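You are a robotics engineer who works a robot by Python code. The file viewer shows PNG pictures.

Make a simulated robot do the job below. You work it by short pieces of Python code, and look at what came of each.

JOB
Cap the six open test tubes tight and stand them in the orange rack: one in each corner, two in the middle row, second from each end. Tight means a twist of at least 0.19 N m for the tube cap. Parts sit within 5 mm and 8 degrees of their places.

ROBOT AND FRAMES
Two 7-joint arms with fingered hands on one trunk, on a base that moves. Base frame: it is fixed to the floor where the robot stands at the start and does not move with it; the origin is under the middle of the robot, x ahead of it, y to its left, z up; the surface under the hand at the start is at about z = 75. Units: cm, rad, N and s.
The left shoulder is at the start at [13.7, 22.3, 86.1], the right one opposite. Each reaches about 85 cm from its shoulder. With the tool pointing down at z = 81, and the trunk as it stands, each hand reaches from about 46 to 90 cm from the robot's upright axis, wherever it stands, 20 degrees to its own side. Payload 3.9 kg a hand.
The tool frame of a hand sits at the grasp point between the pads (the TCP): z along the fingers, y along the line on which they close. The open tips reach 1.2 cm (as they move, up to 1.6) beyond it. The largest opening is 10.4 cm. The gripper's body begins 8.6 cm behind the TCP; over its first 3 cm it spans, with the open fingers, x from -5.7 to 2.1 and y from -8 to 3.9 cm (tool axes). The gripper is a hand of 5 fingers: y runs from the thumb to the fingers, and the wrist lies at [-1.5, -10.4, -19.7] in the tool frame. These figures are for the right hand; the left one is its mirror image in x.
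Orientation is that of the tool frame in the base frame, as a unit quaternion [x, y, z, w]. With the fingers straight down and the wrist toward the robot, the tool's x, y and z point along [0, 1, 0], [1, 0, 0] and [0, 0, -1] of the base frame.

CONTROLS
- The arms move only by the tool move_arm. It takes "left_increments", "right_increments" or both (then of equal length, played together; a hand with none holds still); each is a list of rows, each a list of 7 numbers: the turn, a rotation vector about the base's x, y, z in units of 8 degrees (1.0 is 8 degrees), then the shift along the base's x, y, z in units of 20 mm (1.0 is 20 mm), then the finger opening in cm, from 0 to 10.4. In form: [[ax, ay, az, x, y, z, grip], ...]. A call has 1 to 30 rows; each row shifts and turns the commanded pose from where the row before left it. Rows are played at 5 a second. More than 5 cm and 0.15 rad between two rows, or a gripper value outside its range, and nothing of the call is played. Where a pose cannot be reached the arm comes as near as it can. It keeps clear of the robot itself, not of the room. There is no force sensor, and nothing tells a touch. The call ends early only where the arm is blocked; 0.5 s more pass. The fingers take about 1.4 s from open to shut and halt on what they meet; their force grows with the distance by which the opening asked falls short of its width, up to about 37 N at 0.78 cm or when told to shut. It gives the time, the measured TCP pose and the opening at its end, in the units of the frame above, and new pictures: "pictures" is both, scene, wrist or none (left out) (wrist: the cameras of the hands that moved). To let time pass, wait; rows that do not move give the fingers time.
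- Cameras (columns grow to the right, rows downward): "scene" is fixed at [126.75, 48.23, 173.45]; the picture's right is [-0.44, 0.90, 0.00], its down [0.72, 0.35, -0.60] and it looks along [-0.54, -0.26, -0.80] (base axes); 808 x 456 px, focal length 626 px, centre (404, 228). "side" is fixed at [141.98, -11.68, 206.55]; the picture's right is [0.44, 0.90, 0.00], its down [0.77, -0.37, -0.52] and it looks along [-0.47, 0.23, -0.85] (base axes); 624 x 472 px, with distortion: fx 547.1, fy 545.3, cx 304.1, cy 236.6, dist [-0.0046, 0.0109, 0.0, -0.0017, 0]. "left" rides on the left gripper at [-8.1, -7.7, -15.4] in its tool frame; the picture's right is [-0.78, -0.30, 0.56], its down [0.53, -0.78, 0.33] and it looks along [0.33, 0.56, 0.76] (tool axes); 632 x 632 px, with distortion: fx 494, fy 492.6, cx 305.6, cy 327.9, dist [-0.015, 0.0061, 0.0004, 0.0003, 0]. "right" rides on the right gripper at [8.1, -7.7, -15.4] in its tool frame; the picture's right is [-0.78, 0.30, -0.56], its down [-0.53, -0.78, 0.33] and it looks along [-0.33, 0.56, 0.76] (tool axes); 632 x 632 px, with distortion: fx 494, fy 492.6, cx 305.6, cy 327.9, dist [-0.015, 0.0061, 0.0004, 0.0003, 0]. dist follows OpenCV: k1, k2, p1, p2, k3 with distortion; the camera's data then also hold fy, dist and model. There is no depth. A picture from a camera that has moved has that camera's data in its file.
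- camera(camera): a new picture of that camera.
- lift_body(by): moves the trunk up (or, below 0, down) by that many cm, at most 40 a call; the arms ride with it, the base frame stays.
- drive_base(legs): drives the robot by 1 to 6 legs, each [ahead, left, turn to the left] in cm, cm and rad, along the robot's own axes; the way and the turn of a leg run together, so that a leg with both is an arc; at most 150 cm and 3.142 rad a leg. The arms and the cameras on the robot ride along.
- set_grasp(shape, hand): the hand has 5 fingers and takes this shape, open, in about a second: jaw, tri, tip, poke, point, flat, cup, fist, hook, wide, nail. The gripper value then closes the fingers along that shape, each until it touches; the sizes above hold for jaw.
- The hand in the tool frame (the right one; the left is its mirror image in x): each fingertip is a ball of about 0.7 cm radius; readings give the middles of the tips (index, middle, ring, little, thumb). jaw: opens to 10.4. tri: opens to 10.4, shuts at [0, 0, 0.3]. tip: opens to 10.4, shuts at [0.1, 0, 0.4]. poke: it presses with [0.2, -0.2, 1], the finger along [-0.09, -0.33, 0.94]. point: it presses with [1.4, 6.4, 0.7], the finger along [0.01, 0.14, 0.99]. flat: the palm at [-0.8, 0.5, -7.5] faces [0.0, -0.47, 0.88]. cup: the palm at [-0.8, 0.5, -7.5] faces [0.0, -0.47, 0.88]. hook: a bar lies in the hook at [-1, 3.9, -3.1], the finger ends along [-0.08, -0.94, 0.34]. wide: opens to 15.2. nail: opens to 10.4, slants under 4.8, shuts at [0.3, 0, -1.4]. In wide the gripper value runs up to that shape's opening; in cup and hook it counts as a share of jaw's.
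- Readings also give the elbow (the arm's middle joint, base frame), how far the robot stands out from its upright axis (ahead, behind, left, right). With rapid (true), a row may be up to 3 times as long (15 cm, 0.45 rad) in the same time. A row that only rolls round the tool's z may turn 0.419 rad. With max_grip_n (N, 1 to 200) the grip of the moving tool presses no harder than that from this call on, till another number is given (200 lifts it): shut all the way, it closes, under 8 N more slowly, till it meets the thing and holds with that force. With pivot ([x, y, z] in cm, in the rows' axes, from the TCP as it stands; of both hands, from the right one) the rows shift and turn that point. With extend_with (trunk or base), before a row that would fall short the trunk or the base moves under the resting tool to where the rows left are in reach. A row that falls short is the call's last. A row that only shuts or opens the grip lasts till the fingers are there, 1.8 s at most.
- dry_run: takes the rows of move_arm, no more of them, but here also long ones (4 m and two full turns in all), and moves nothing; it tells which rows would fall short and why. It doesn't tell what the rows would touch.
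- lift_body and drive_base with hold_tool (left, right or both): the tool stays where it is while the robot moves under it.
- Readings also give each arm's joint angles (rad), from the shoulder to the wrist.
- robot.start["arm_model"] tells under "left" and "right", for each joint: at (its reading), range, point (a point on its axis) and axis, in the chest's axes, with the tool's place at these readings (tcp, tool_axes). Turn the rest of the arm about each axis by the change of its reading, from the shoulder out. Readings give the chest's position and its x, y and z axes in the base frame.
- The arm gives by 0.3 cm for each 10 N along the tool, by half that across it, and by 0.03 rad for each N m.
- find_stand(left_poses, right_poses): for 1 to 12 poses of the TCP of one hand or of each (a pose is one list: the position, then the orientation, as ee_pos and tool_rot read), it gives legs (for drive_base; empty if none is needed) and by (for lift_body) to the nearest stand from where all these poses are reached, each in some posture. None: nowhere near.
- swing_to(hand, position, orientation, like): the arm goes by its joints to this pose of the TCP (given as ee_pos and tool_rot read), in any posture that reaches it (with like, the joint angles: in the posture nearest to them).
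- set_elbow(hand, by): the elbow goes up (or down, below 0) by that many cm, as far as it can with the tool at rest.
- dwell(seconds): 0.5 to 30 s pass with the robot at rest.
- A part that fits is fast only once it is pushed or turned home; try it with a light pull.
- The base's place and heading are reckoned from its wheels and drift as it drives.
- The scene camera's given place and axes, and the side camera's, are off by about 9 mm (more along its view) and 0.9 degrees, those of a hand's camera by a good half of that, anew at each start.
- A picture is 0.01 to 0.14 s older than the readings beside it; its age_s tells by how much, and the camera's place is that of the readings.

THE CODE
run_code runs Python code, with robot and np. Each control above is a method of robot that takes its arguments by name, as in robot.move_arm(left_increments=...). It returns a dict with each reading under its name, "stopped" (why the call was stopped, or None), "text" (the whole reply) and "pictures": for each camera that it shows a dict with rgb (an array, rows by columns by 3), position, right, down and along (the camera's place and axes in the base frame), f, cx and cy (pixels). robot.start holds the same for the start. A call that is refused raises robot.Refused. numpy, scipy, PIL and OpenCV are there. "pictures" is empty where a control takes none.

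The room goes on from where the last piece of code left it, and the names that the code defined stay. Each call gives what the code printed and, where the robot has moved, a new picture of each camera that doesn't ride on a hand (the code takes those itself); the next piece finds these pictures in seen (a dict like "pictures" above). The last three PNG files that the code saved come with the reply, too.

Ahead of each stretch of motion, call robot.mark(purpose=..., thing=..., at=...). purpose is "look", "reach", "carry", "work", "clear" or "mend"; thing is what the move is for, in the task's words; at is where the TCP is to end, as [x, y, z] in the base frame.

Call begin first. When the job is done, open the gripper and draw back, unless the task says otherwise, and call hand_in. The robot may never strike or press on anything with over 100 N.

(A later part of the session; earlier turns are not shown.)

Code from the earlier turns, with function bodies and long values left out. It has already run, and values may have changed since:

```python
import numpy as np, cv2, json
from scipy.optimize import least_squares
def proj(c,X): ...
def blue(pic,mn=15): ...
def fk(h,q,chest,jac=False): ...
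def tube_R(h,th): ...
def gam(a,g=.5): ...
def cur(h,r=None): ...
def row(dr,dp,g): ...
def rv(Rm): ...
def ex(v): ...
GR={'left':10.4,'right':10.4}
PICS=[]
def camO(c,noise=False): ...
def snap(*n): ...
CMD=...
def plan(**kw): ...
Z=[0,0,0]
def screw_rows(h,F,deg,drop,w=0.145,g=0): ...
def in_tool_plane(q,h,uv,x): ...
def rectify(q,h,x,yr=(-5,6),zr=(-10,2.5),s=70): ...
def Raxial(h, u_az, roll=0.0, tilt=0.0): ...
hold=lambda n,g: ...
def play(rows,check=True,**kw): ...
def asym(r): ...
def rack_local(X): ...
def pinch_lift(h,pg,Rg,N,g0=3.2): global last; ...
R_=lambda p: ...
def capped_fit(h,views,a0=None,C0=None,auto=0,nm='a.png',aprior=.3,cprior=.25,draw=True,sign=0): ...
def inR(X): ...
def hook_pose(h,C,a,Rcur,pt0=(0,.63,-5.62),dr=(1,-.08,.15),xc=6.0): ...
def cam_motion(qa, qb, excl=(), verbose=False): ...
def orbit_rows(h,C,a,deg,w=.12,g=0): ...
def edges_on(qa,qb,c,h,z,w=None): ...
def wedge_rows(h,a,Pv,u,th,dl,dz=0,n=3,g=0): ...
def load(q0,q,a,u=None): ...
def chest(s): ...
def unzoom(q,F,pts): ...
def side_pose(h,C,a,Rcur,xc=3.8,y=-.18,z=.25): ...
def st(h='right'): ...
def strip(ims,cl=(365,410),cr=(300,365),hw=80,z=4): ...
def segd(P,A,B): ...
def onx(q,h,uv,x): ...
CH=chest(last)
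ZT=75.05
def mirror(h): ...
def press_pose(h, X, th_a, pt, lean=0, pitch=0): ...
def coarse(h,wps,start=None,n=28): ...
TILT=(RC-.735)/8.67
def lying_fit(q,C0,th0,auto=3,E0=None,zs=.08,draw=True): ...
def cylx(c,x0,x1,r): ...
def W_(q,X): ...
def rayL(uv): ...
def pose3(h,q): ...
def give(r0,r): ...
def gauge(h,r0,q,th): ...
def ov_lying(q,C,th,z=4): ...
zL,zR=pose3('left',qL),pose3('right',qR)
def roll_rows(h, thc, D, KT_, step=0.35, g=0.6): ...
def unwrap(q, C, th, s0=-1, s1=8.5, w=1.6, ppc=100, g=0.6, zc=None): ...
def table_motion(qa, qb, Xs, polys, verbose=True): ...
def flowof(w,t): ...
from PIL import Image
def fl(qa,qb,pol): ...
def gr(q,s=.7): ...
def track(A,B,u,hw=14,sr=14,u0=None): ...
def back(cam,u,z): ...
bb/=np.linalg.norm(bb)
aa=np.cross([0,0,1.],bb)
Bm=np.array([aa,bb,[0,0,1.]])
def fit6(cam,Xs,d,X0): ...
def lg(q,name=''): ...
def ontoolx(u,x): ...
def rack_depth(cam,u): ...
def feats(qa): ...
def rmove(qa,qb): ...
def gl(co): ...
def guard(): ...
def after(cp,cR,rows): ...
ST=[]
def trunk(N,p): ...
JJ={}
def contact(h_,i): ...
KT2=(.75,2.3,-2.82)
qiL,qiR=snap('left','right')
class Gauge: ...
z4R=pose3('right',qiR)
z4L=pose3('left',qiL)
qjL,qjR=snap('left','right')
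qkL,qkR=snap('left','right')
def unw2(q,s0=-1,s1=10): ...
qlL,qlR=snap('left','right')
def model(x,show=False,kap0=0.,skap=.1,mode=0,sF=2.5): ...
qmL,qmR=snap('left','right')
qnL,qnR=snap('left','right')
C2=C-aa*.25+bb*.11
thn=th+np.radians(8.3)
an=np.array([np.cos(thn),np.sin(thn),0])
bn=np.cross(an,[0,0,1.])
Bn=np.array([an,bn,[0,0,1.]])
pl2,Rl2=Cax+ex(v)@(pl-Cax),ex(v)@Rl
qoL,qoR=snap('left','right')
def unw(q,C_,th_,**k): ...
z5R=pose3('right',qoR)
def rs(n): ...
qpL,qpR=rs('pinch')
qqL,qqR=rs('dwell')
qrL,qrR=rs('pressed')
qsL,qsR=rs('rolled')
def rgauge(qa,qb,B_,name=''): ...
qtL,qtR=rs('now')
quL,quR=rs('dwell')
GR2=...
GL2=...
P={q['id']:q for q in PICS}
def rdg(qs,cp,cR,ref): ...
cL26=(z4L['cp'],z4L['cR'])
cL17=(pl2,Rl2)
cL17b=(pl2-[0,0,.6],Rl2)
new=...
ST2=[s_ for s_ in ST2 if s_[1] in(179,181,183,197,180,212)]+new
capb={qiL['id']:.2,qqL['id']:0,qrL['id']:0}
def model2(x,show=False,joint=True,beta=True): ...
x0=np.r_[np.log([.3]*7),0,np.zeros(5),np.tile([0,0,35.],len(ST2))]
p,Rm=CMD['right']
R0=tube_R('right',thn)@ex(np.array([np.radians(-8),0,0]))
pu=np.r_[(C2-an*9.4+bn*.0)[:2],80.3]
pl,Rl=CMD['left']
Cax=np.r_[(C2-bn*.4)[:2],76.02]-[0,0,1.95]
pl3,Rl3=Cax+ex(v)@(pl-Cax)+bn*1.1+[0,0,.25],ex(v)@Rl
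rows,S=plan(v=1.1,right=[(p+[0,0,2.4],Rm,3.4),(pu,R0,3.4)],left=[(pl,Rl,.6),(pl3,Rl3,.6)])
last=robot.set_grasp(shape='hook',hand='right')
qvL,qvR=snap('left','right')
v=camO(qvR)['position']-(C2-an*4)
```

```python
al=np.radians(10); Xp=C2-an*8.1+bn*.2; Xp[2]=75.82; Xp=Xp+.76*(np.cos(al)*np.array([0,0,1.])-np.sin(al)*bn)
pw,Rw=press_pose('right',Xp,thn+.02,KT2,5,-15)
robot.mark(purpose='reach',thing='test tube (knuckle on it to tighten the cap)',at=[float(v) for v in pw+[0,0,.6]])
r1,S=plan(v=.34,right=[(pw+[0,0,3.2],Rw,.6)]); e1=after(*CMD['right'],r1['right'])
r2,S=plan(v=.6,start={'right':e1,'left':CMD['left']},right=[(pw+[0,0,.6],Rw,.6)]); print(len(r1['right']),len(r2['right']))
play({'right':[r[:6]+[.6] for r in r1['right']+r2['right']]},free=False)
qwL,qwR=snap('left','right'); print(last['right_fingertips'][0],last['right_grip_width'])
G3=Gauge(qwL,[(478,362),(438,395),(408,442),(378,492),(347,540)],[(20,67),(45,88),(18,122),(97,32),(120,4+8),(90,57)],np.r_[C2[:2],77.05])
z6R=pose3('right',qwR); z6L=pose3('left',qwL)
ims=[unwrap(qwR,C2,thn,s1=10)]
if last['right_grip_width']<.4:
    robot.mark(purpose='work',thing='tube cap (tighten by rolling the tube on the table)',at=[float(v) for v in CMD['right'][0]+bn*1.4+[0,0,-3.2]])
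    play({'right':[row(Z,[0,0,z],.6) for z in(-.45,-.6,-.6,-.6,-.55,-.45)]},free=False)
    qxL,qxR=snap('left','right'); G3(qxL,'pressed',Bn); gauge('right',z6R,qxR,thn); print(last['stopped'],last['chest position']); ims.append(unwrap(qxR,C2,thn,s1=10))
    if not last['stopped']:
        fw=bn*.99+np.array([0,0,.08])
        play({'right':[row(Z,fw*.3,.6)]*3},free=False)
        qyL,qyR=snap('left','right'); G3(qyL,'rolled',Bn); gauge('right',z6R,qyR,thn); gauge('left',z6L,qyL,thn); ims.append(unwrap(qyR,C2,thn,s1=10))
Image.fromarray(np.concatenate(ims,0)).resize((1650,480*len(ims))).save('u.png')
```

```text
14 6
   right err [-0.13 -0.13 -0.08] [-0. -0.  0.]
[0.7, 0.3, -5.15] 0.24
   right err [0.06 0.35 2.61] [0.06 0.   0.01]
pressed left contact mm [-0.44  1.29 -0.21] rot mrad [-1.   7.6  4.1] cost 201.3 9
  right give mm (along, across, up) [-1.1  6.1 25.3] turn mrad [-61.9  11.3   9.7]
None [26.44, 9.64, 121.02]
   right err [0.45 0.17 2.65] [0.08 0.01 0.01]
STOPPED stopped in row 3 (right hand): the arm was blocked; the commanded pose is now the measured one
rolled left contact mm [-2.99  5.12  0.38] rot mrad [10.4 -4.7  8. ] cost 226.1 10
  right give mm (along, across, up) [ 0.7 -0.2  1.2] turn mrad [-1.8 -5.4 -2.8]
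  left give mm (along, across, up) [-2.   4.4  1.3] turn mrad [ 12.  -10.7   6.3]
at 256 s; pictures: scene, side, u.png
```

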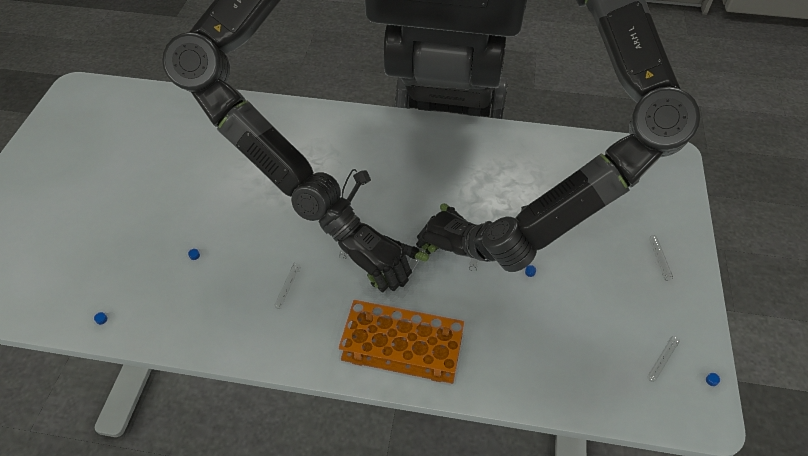

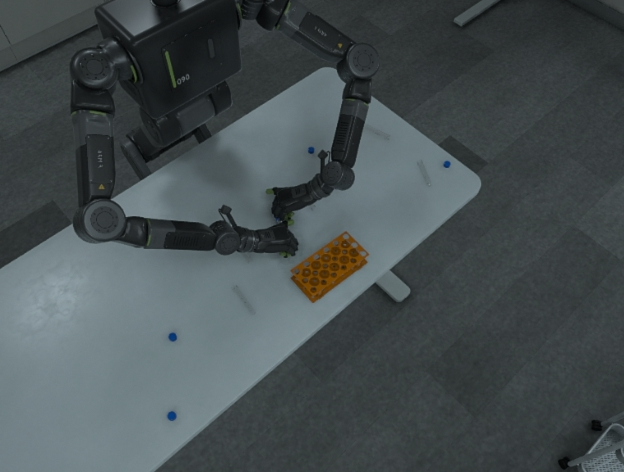

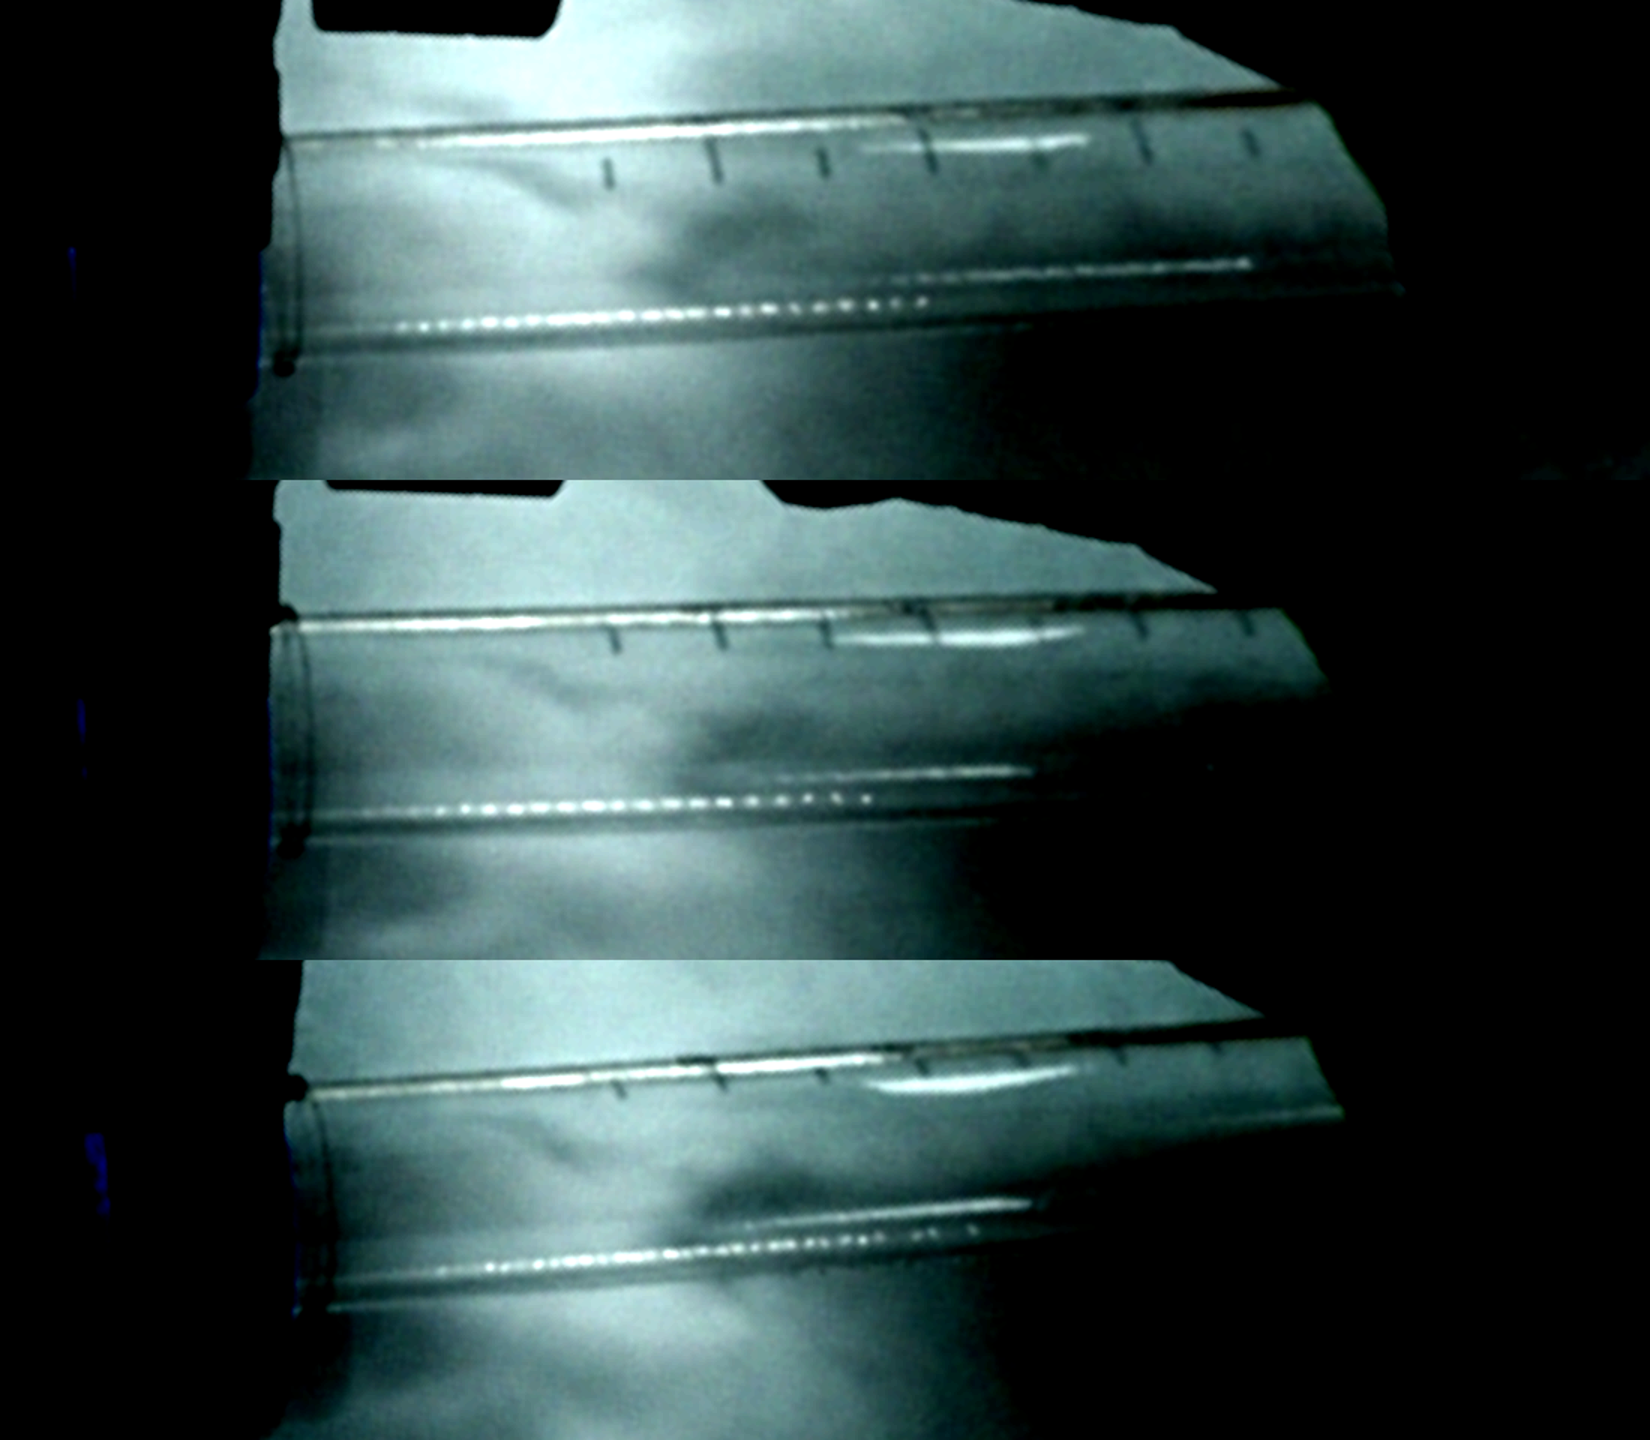

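```python
print(last['text'][:900]); print(CMD['right'][0],CMD['left'][0])
qzL,qzR=snap('left','right'); s=qzR['state']; print(s['time'],s['right_ee_pos'],s['left_ee_pos'],s['chest position'])
B=gr(qyL); print([(u,np.round(track(G3.A,B,u,hw=13 if k<5 else 10,sr=22)[0]-u,1).tolist(),round(float(track(G3.A,B,u,hw=13 if k<5 else 10,sr=22)[1]),2)) for k,u in enumerate(G3.pts)])
Image.fromarray(np.concatenate([gam(q['rgb'],.7) for q in(qwL,qxL,qyL)],1)).save('l.png')
Image.fromarray(np.concatenate([gam(q['rgb'],.7) for q in(qwR,qxR,qyR)],1)).save('h.png')
```

```text
time: 255.3
left_ee_pos: [60.46, 23.74, 73.4]
left_tool_rot: [0.978, -0.16, 0.006, 0.133]
left_grip_width: 0.28
left_shape: hook
left_fingertips: [[-0.8, 0.22, -5.25], [0.95, 0.28, -4.88], [2.81, -0.14, -5.07], [4.43, -0.3, -6.23], [-4.91, 4.76, -4.21]]
left_joint angles: [1.063, 0.543, -1.775, 1.381, 2.271, -0.915, -1.848]
left_elbow: [45.23, 53.42, 106.04]
right_ee_pos: [71.71, 19.35, 73.4]
right_tool_rot: [0.072, 0.983, 0.165, 0.046]
right_grip_width: 0.3
right_shape: hook
right_fingertips: [[0.69, 0.01, -4.99], [-1.01, 0.17, -4.84], [-2.68, -0.09, -5.45], [-4.37, -0.25, -6.18], [4.91, 4.87, -4.11]]
right_joint angles: [0.991, 0.632, -1.787, 1.557, -2.594, 0.059, -2.731]
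right_elbow: [63.32, -21.96, 104.98]
right joints allow a turn about the tool's z of: [0.524, -0.873]
trunk travel left (down, up): [-32.4, 6.7]
robot x, y, heading: [29.57, 10.21, 0.26]
stands out: [48.3, 35.2, 45.0,
[71.71 19.35 73.4 ] [59.76 23.64 71.8 ]
255.3 [71.71, 19.35, 73.4] [60.46, 23.74, 73.4] [27.41, 9.83, 120.89]
[((478, 362), [-2.0, -20.0], 0.94), ((438, 395), [-1.4, -20.0], 0.89), ((408, 442), [-1.1, -21.0], 0.93), ((378, 492), [-0.6, -22.6], 0.92), ((347, 540), [-0.0, -24.3], 0.71), ((20, 67), [9.5, 1.5], 0.53), ((45, 88), [10.3, 0.6], 0.65), ((18, 122), [-18.6, -4.0], 0.68), ((97, 32), [8.9, 1.0], 0.99), ((120, 12), [8.7, 1.0], 0.96), ((90, 57), [9.0, 0.8], 0.97)]
at 256 s; pictures: l.png, h.png
```

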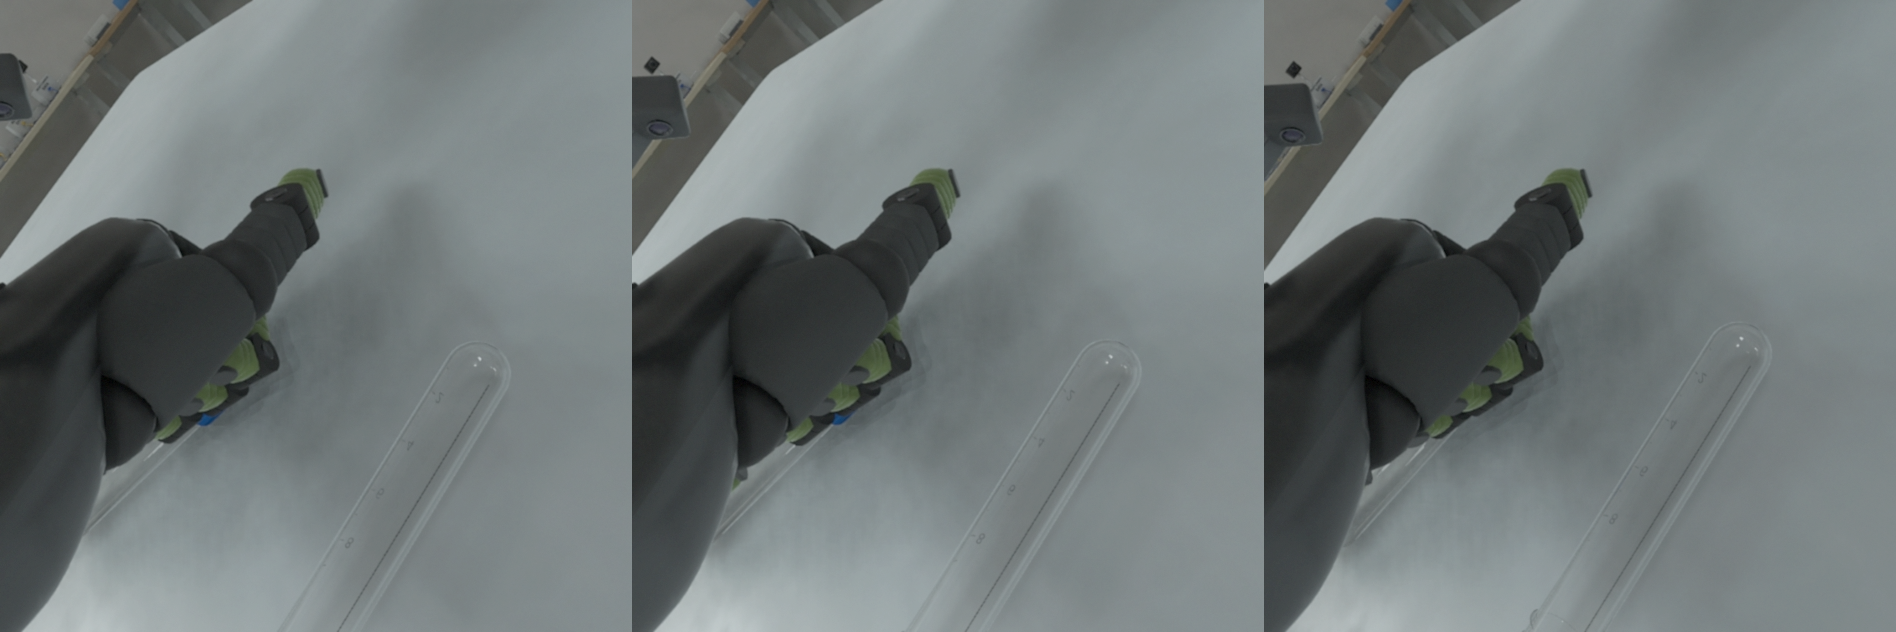

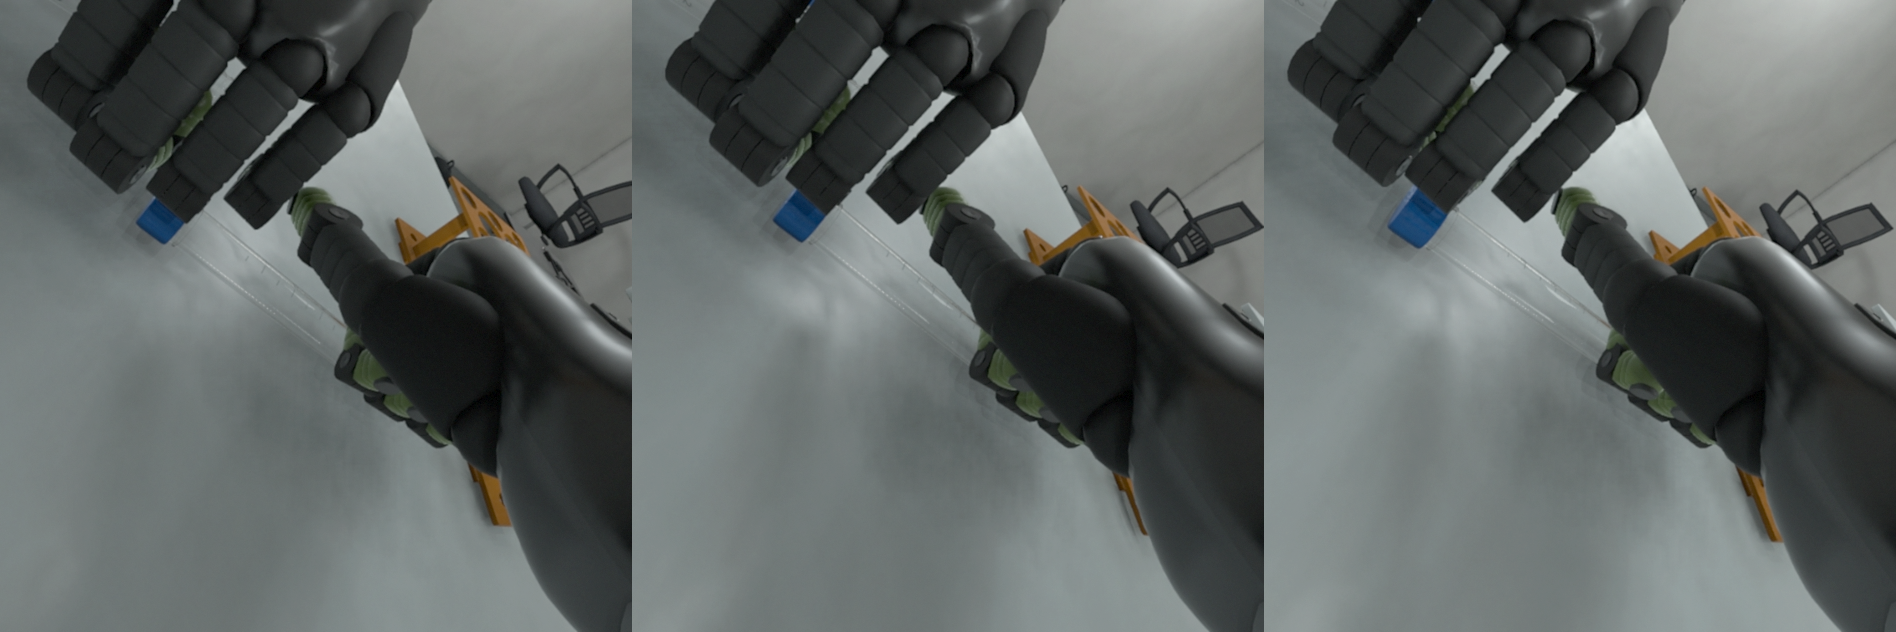

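```python
CMD['left']=cur('left',qzL['state']); CMD['right']=cur('right',qzR['state'])
def unw3(q,C_,th_,s0=-1,s1=10,w=1.6,ppc=150,gain=4,tilt=None,box=(3,6),ch=None):
    cam=camO(q); a_=np.array([np.cos(th_),np.sin(th_),TILT if tilt is None else tilt]); a_/=np.linalg.norm(a_); v=C_-a_*4-cam['position']; n=np.cross(a_,v); n/=np.linalg.norm(n)
    S_,T_=np.meshgrid(np.arange(s0,s1,1/ppc),np.arange(-w,w,1/ppc)); X_=C_-a_*S_[...,None]+n*T_[...,None]
    u_=proj(cam,X_.reshape(-1,3)).reshape(*S_.shape,2)-.5
    im=cv2.remap(q['rgb'],u_[...,0].astype(np.float32),u_[...,1].astype(np.float32),cv2.INTER_CUBIC).astype(float)
    m=np.percentile(im[:,int((box[0]-s0)*ppc):int((box[1]-s0)*ppc)],70); o=np.clip((im-m)*gain+170,0,255).astype(np.uint8)
    for t_ in(-.76,.76):
        for x in range(0,o.shape[1],75): cv2.circle(o,(x,int((t_+w)*ppc)),2,(255,0,0),-1)
    b_=np.cross(a_,[0,0,1.]); cv2.putText(o,'%s down=%.2fb %.2fz'%(q['name'],n@b_,n[2]),(10,25),0,.8,(255,255,0),2); return o
C3=C2-an*.25+bn*.03; th4=thn+np.radians(4.5)
Image.fromarray(np.concatenate([unw3(qzR,C3,th4,gain=3),unw3(qzL,C3,th4,gain=3)],0)).save('u.png')
print(C3,TILT)
caps=[P[176],P[182],qiR,qjR,qkR,qlR,qwR,qxR,qzR]
Image.fromarray(np.concatenate([np.concatenate([cv2.resize(np.clip((q['rgb'][int(b[1])-30:int(b[1])+30,int(b[0])-30:int(b[0])+30,2].astype(float)-np.median(q['rgb'][int(b[1])-4:int(b[1])+4,int(b[0])-4:int(b[0])+4,2]))*8+128,0,255).astype(np.uint8),None,fx=6,fy=6,interpolation=cv2.INTER_CUBIC) for q in caps[k:k+5] for b in [min(blue(q),key=lambda b:abs(b[0]-160)+abs(b[1]-215))]],1) for k in(0,4)],0)).save('c.png')
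```

```text
[62.6  21.34 76.14] 0.027104959630911186
at 256 s; pictures: u.png, c.png
```

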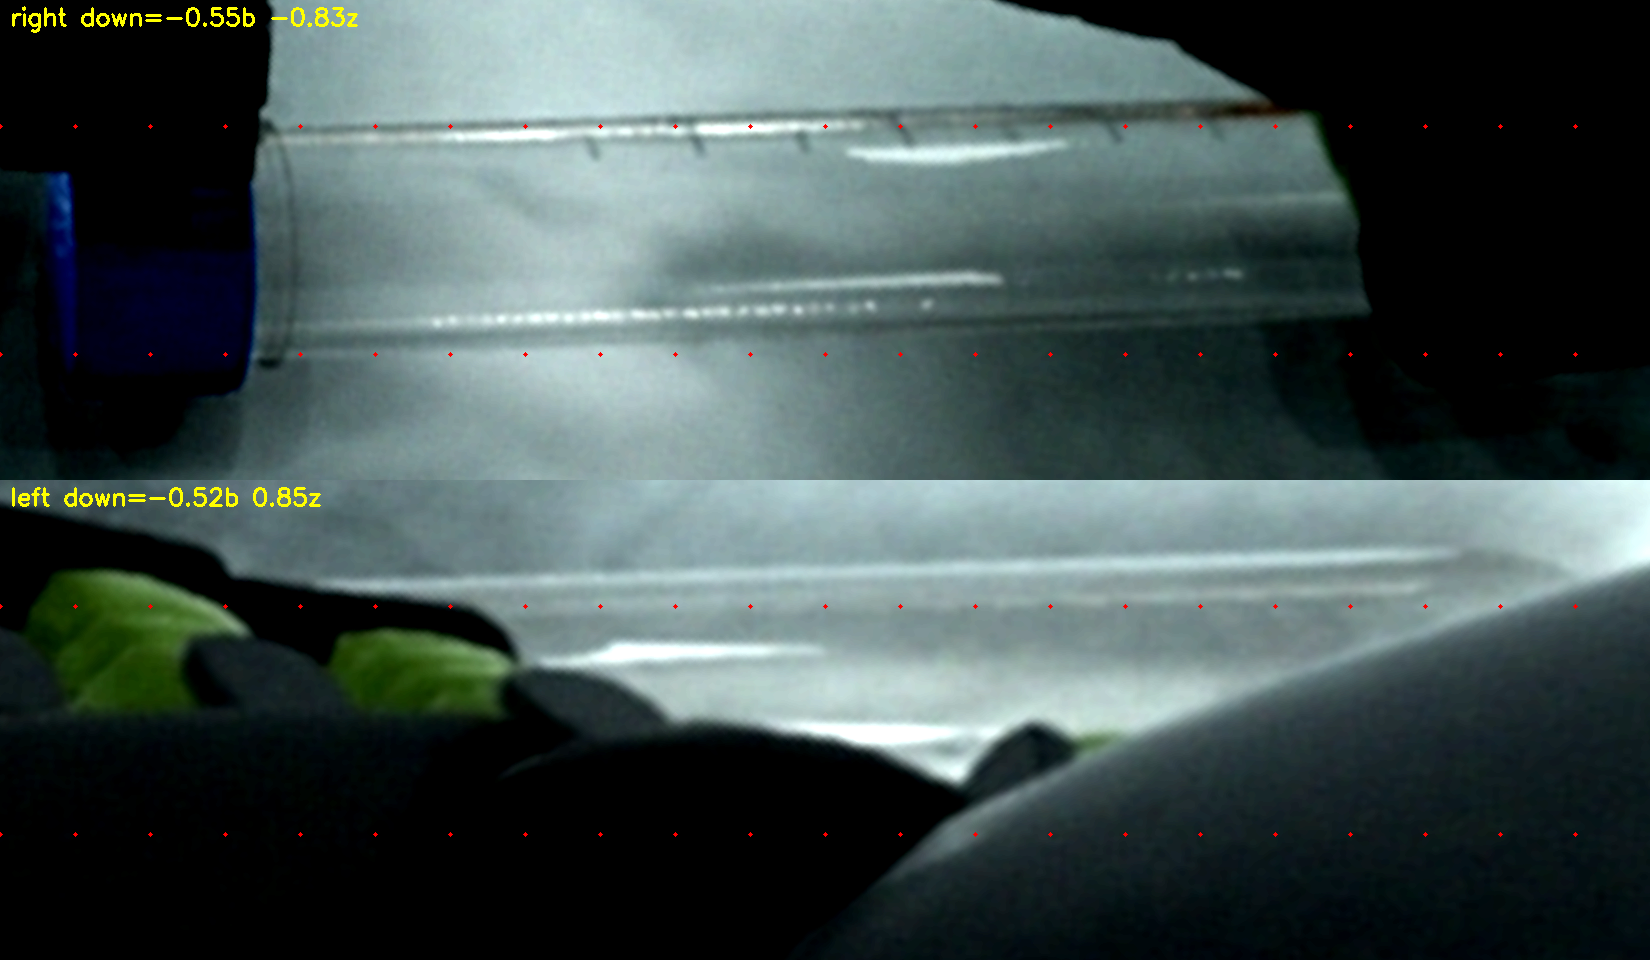

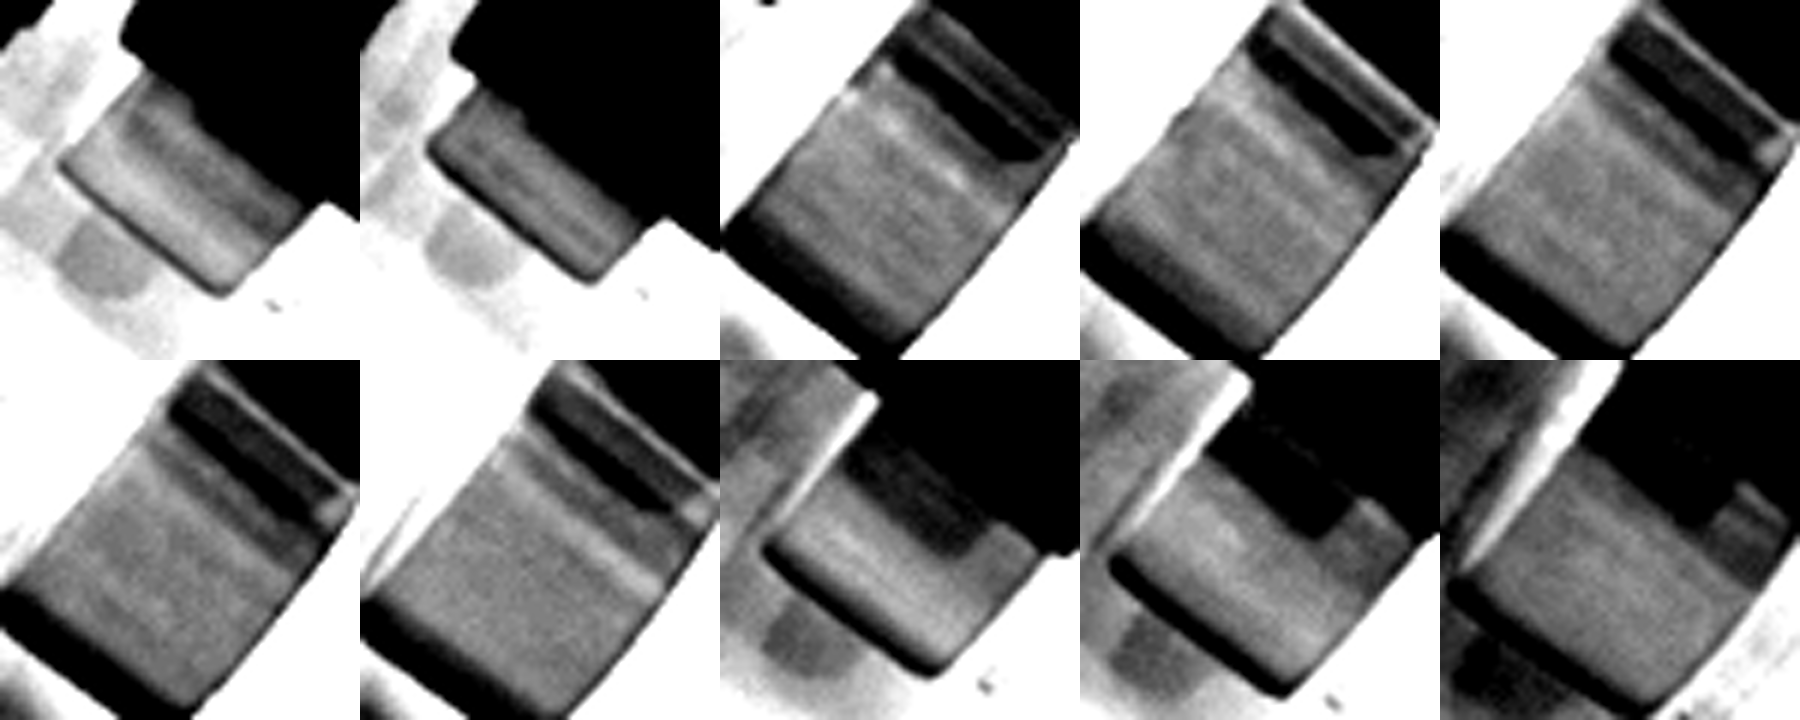

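```python
def frame(t): a_=np.array([np.cos(t),np.sin(t),0]); b_=np.cross(a_,[0,0,1.]); return a_,b_,np.array([a_,b_,[0,0,1.]])
a4,b4,_=frame(th4); C4=C3+b4*.1-a4*.08; C4[2]=76.02; th5=th4+np.radians(3.2); a5,b5,B5=frame(th5)
UP=np.array([0,0,1.])
def knuckle_poses(hc,ht,Cc_,t,pc=-13,pt_=-13,yc=1.85,yt=2.3,st_=8.0):
    a_,b_,_=frame(t); o={}
    for h_,X_,r_,K,lean,pi_ in[(hc,np.r_[Cc_[:2],ZT+.97],.97,(-2.8,yc,-2.85),0,pc),(ht,np.r_[(Cc_-a_*st_)[:2],ZT+.77],.77,(.75,yt,-2.82),5,pt_)]:
        y_=tube_R(h_,t)[:,1]; al_=np.radians(-pi_-7); o[h_]=press_pose(h_,X_+r_*(np.cos(al_)*UP-np.sin(al_)*y_),t,K,lean,pi_)
    return o
KP=knuckle_poses('left','right',C4,th5); print(KP['left'][0],CMD['left'][0],KP['right'][0],CMD['right'][0])
robot.mark(purpose='work',thing='tube cap (tighten by rolling the tube on the table)',at=[float(v) for v in KP['right'][0]+b5*1.3-UP*2.35])
rows,S=plan(v=.5,w=.08,smooth=.3,**{h_:[(CMD[h_][0]+UP*.5,CMD[h_][1],.6),(KP[h_][0]+UP*.5,KP[h_][1],.6)] for h_ in('left','right')}); print(len(rows['left']))
play(rows,free=False)
qAL,qAR=snap('left','right')
Image.fromarray(np.concatenate([unw3(qAR,C4,th5,gain=3),unw3(qAL,C4,th5,gain=3)],0)).save('u.png')
Image.fromarray(np.concatenate([gam(qAL['rgb'],.7),gam(qAR['rgb'],.7)],1)).resize((1896,948),Image.LANCZOS).save('h.png')
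```

```text
[59.95 22.83 73.79] [60.46 23.74 73.4 ] [71.62 19.3  73.4 ] [71.71 19.35 73.4 ]
6
   left err [-0.16 -0.19 -0.01] [ 0.01  0.02 -0.  ]
   right err [-0.43 -0.09 -0.19] [-0.02 -0.01  0.  ]
at 258 s; pictures: scene, side, u.png, h.png
```

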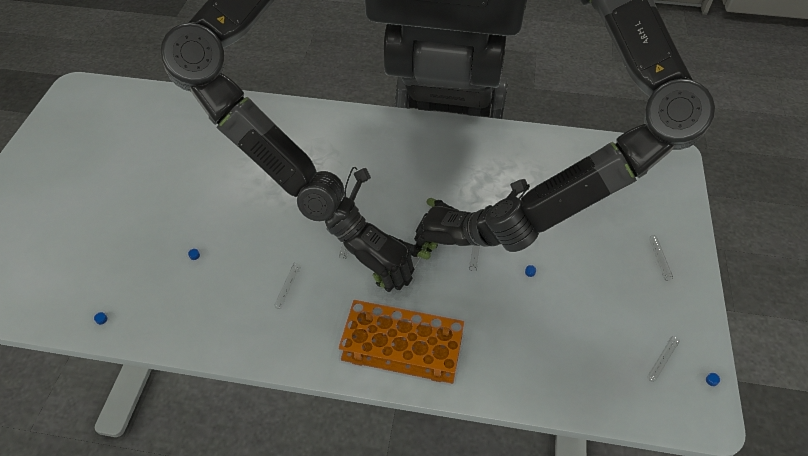

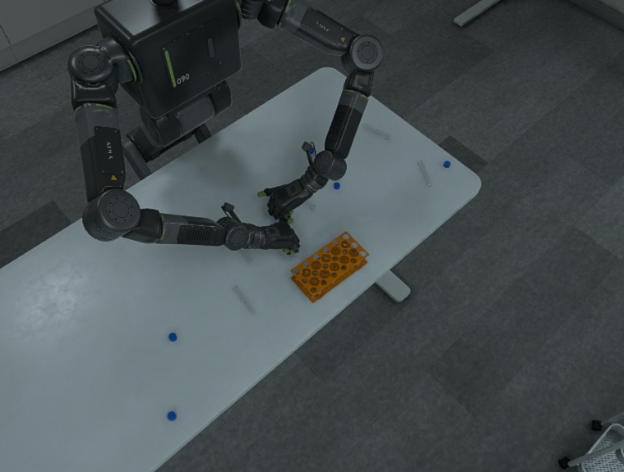

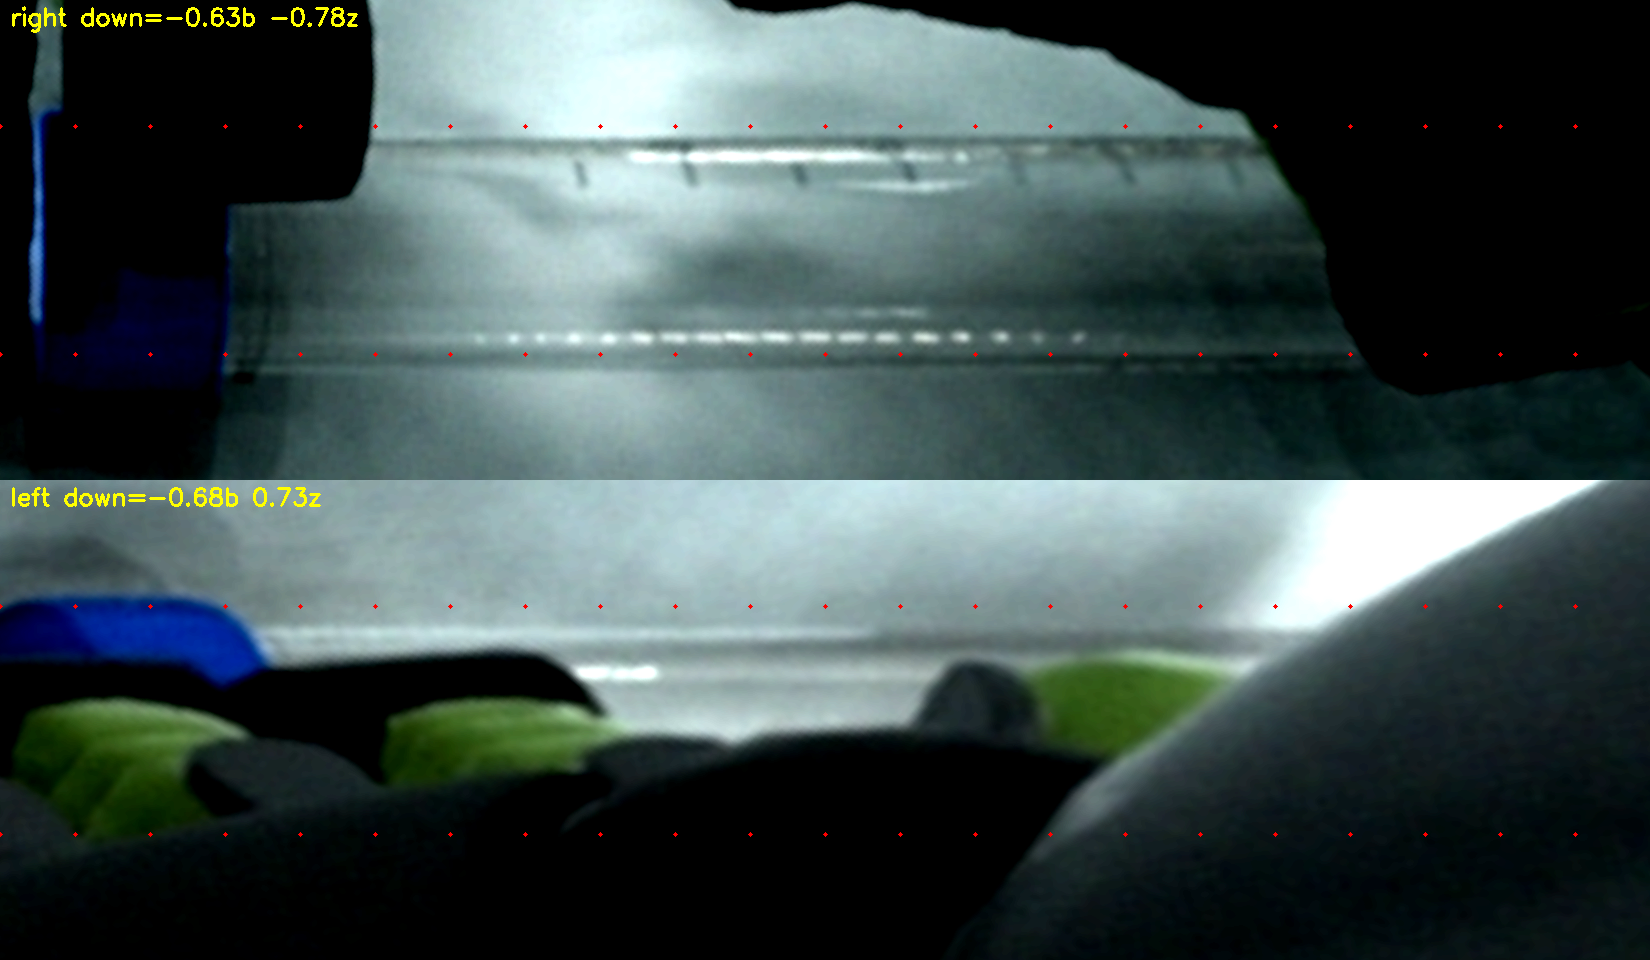

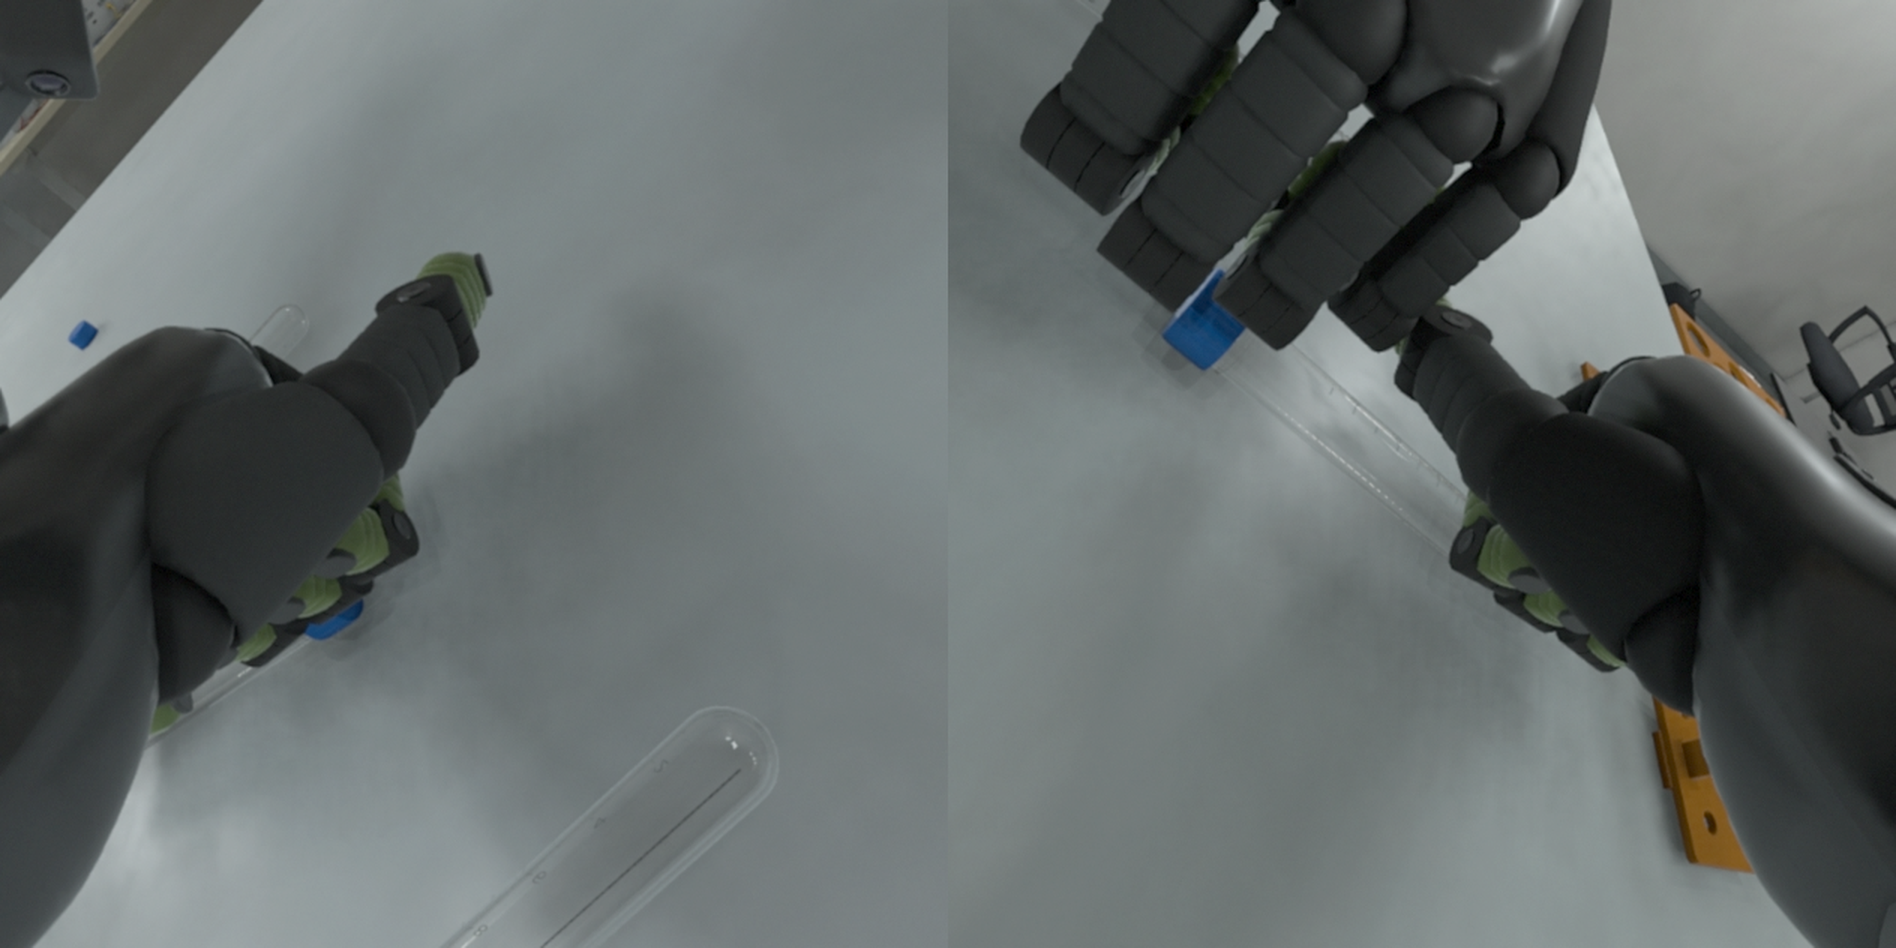

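```python
for h_,q in(('left',qAL),('right',qAR)): CMD[h_]=q['tool']
C4=C4+a5*.12-b5*.17
print('cap in left',np.round(qAL['tool'][1].T@(C4-qAL['tool'][0]),2))
tL=CMD['left'][0]+a5*.38-b5*.02; tL[2]=KP['left'][0][2]+.15
tR=CMD['right'][0]-a5*.15-b5*.1; tR[2]=KP['right'][0][2]+.15
def lin(h_,p0,R0,p1,R1,n,g=.6): return [row(rv(R1@R0.T)/n,(p1-p0)/n,g) for _ in range(n)]
rows={'left':lin('left',*CMD['left'],tL,KP['left'][1],2)+[row(Z,-UP*z,.6) for z in(.4,.5,.5,.45,.3)],'right':lin('right',*CMD['right'],tR,KP['right'][1],2)+[row(Z,-UP*z,.6) for z in(.45,.55,.55,.55,.4)]}
play(rows,free=False)
qBL,qBR=snap('left','right'); print(last['chest position'])
z7L=pose3('left',qBL); z7R=pose3('right',qBR)
ims=[unw3(qBR,C4,th5,gain=3)]
if not last['stopped']:
    fw=b5*.995+UP*.07
    play({'right':[row(Z,fw*.2,.6)]*5},free=False)
    qCL,qCR=snap('left','right'); gauge('left',z7L,qCL,th5); gauge('right',z7R,qCR,th5); ims.append(unw3(qCR,C4,th5,gain=3))
    Image.fromarray(np.concatenate([gam(q['rgb'],.7) for q in(qBL,qCL,qCR)],1)).save('l.png')
Image.fromarray(np.concatenate(ims,0)).save('u.png')
```

```text
cap in left [ 2.72  1.61 -1.48]
   left err [ 0.16 -0.33  1.66] [-0.02 -0.04  0.  ]
   right err [-0.1   0.21  2.25] [0.05 0.01 0.  ]
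[26.6, 9.52, 121.08]
   right err [ 0.09 -0.13  2.21] [0.05 0.01 0.01]
  left give mm (along, across, up) [-0.9  3.4  0.1] turn mrad [ 5.5 -5.2  7.8]
  right give mm (along, across, up) [-1.3 -2.5 -0.4] turn mrad [0.6 1.8 0.1]
at 261 s; pictures: scene, side, l.png, u.png
```

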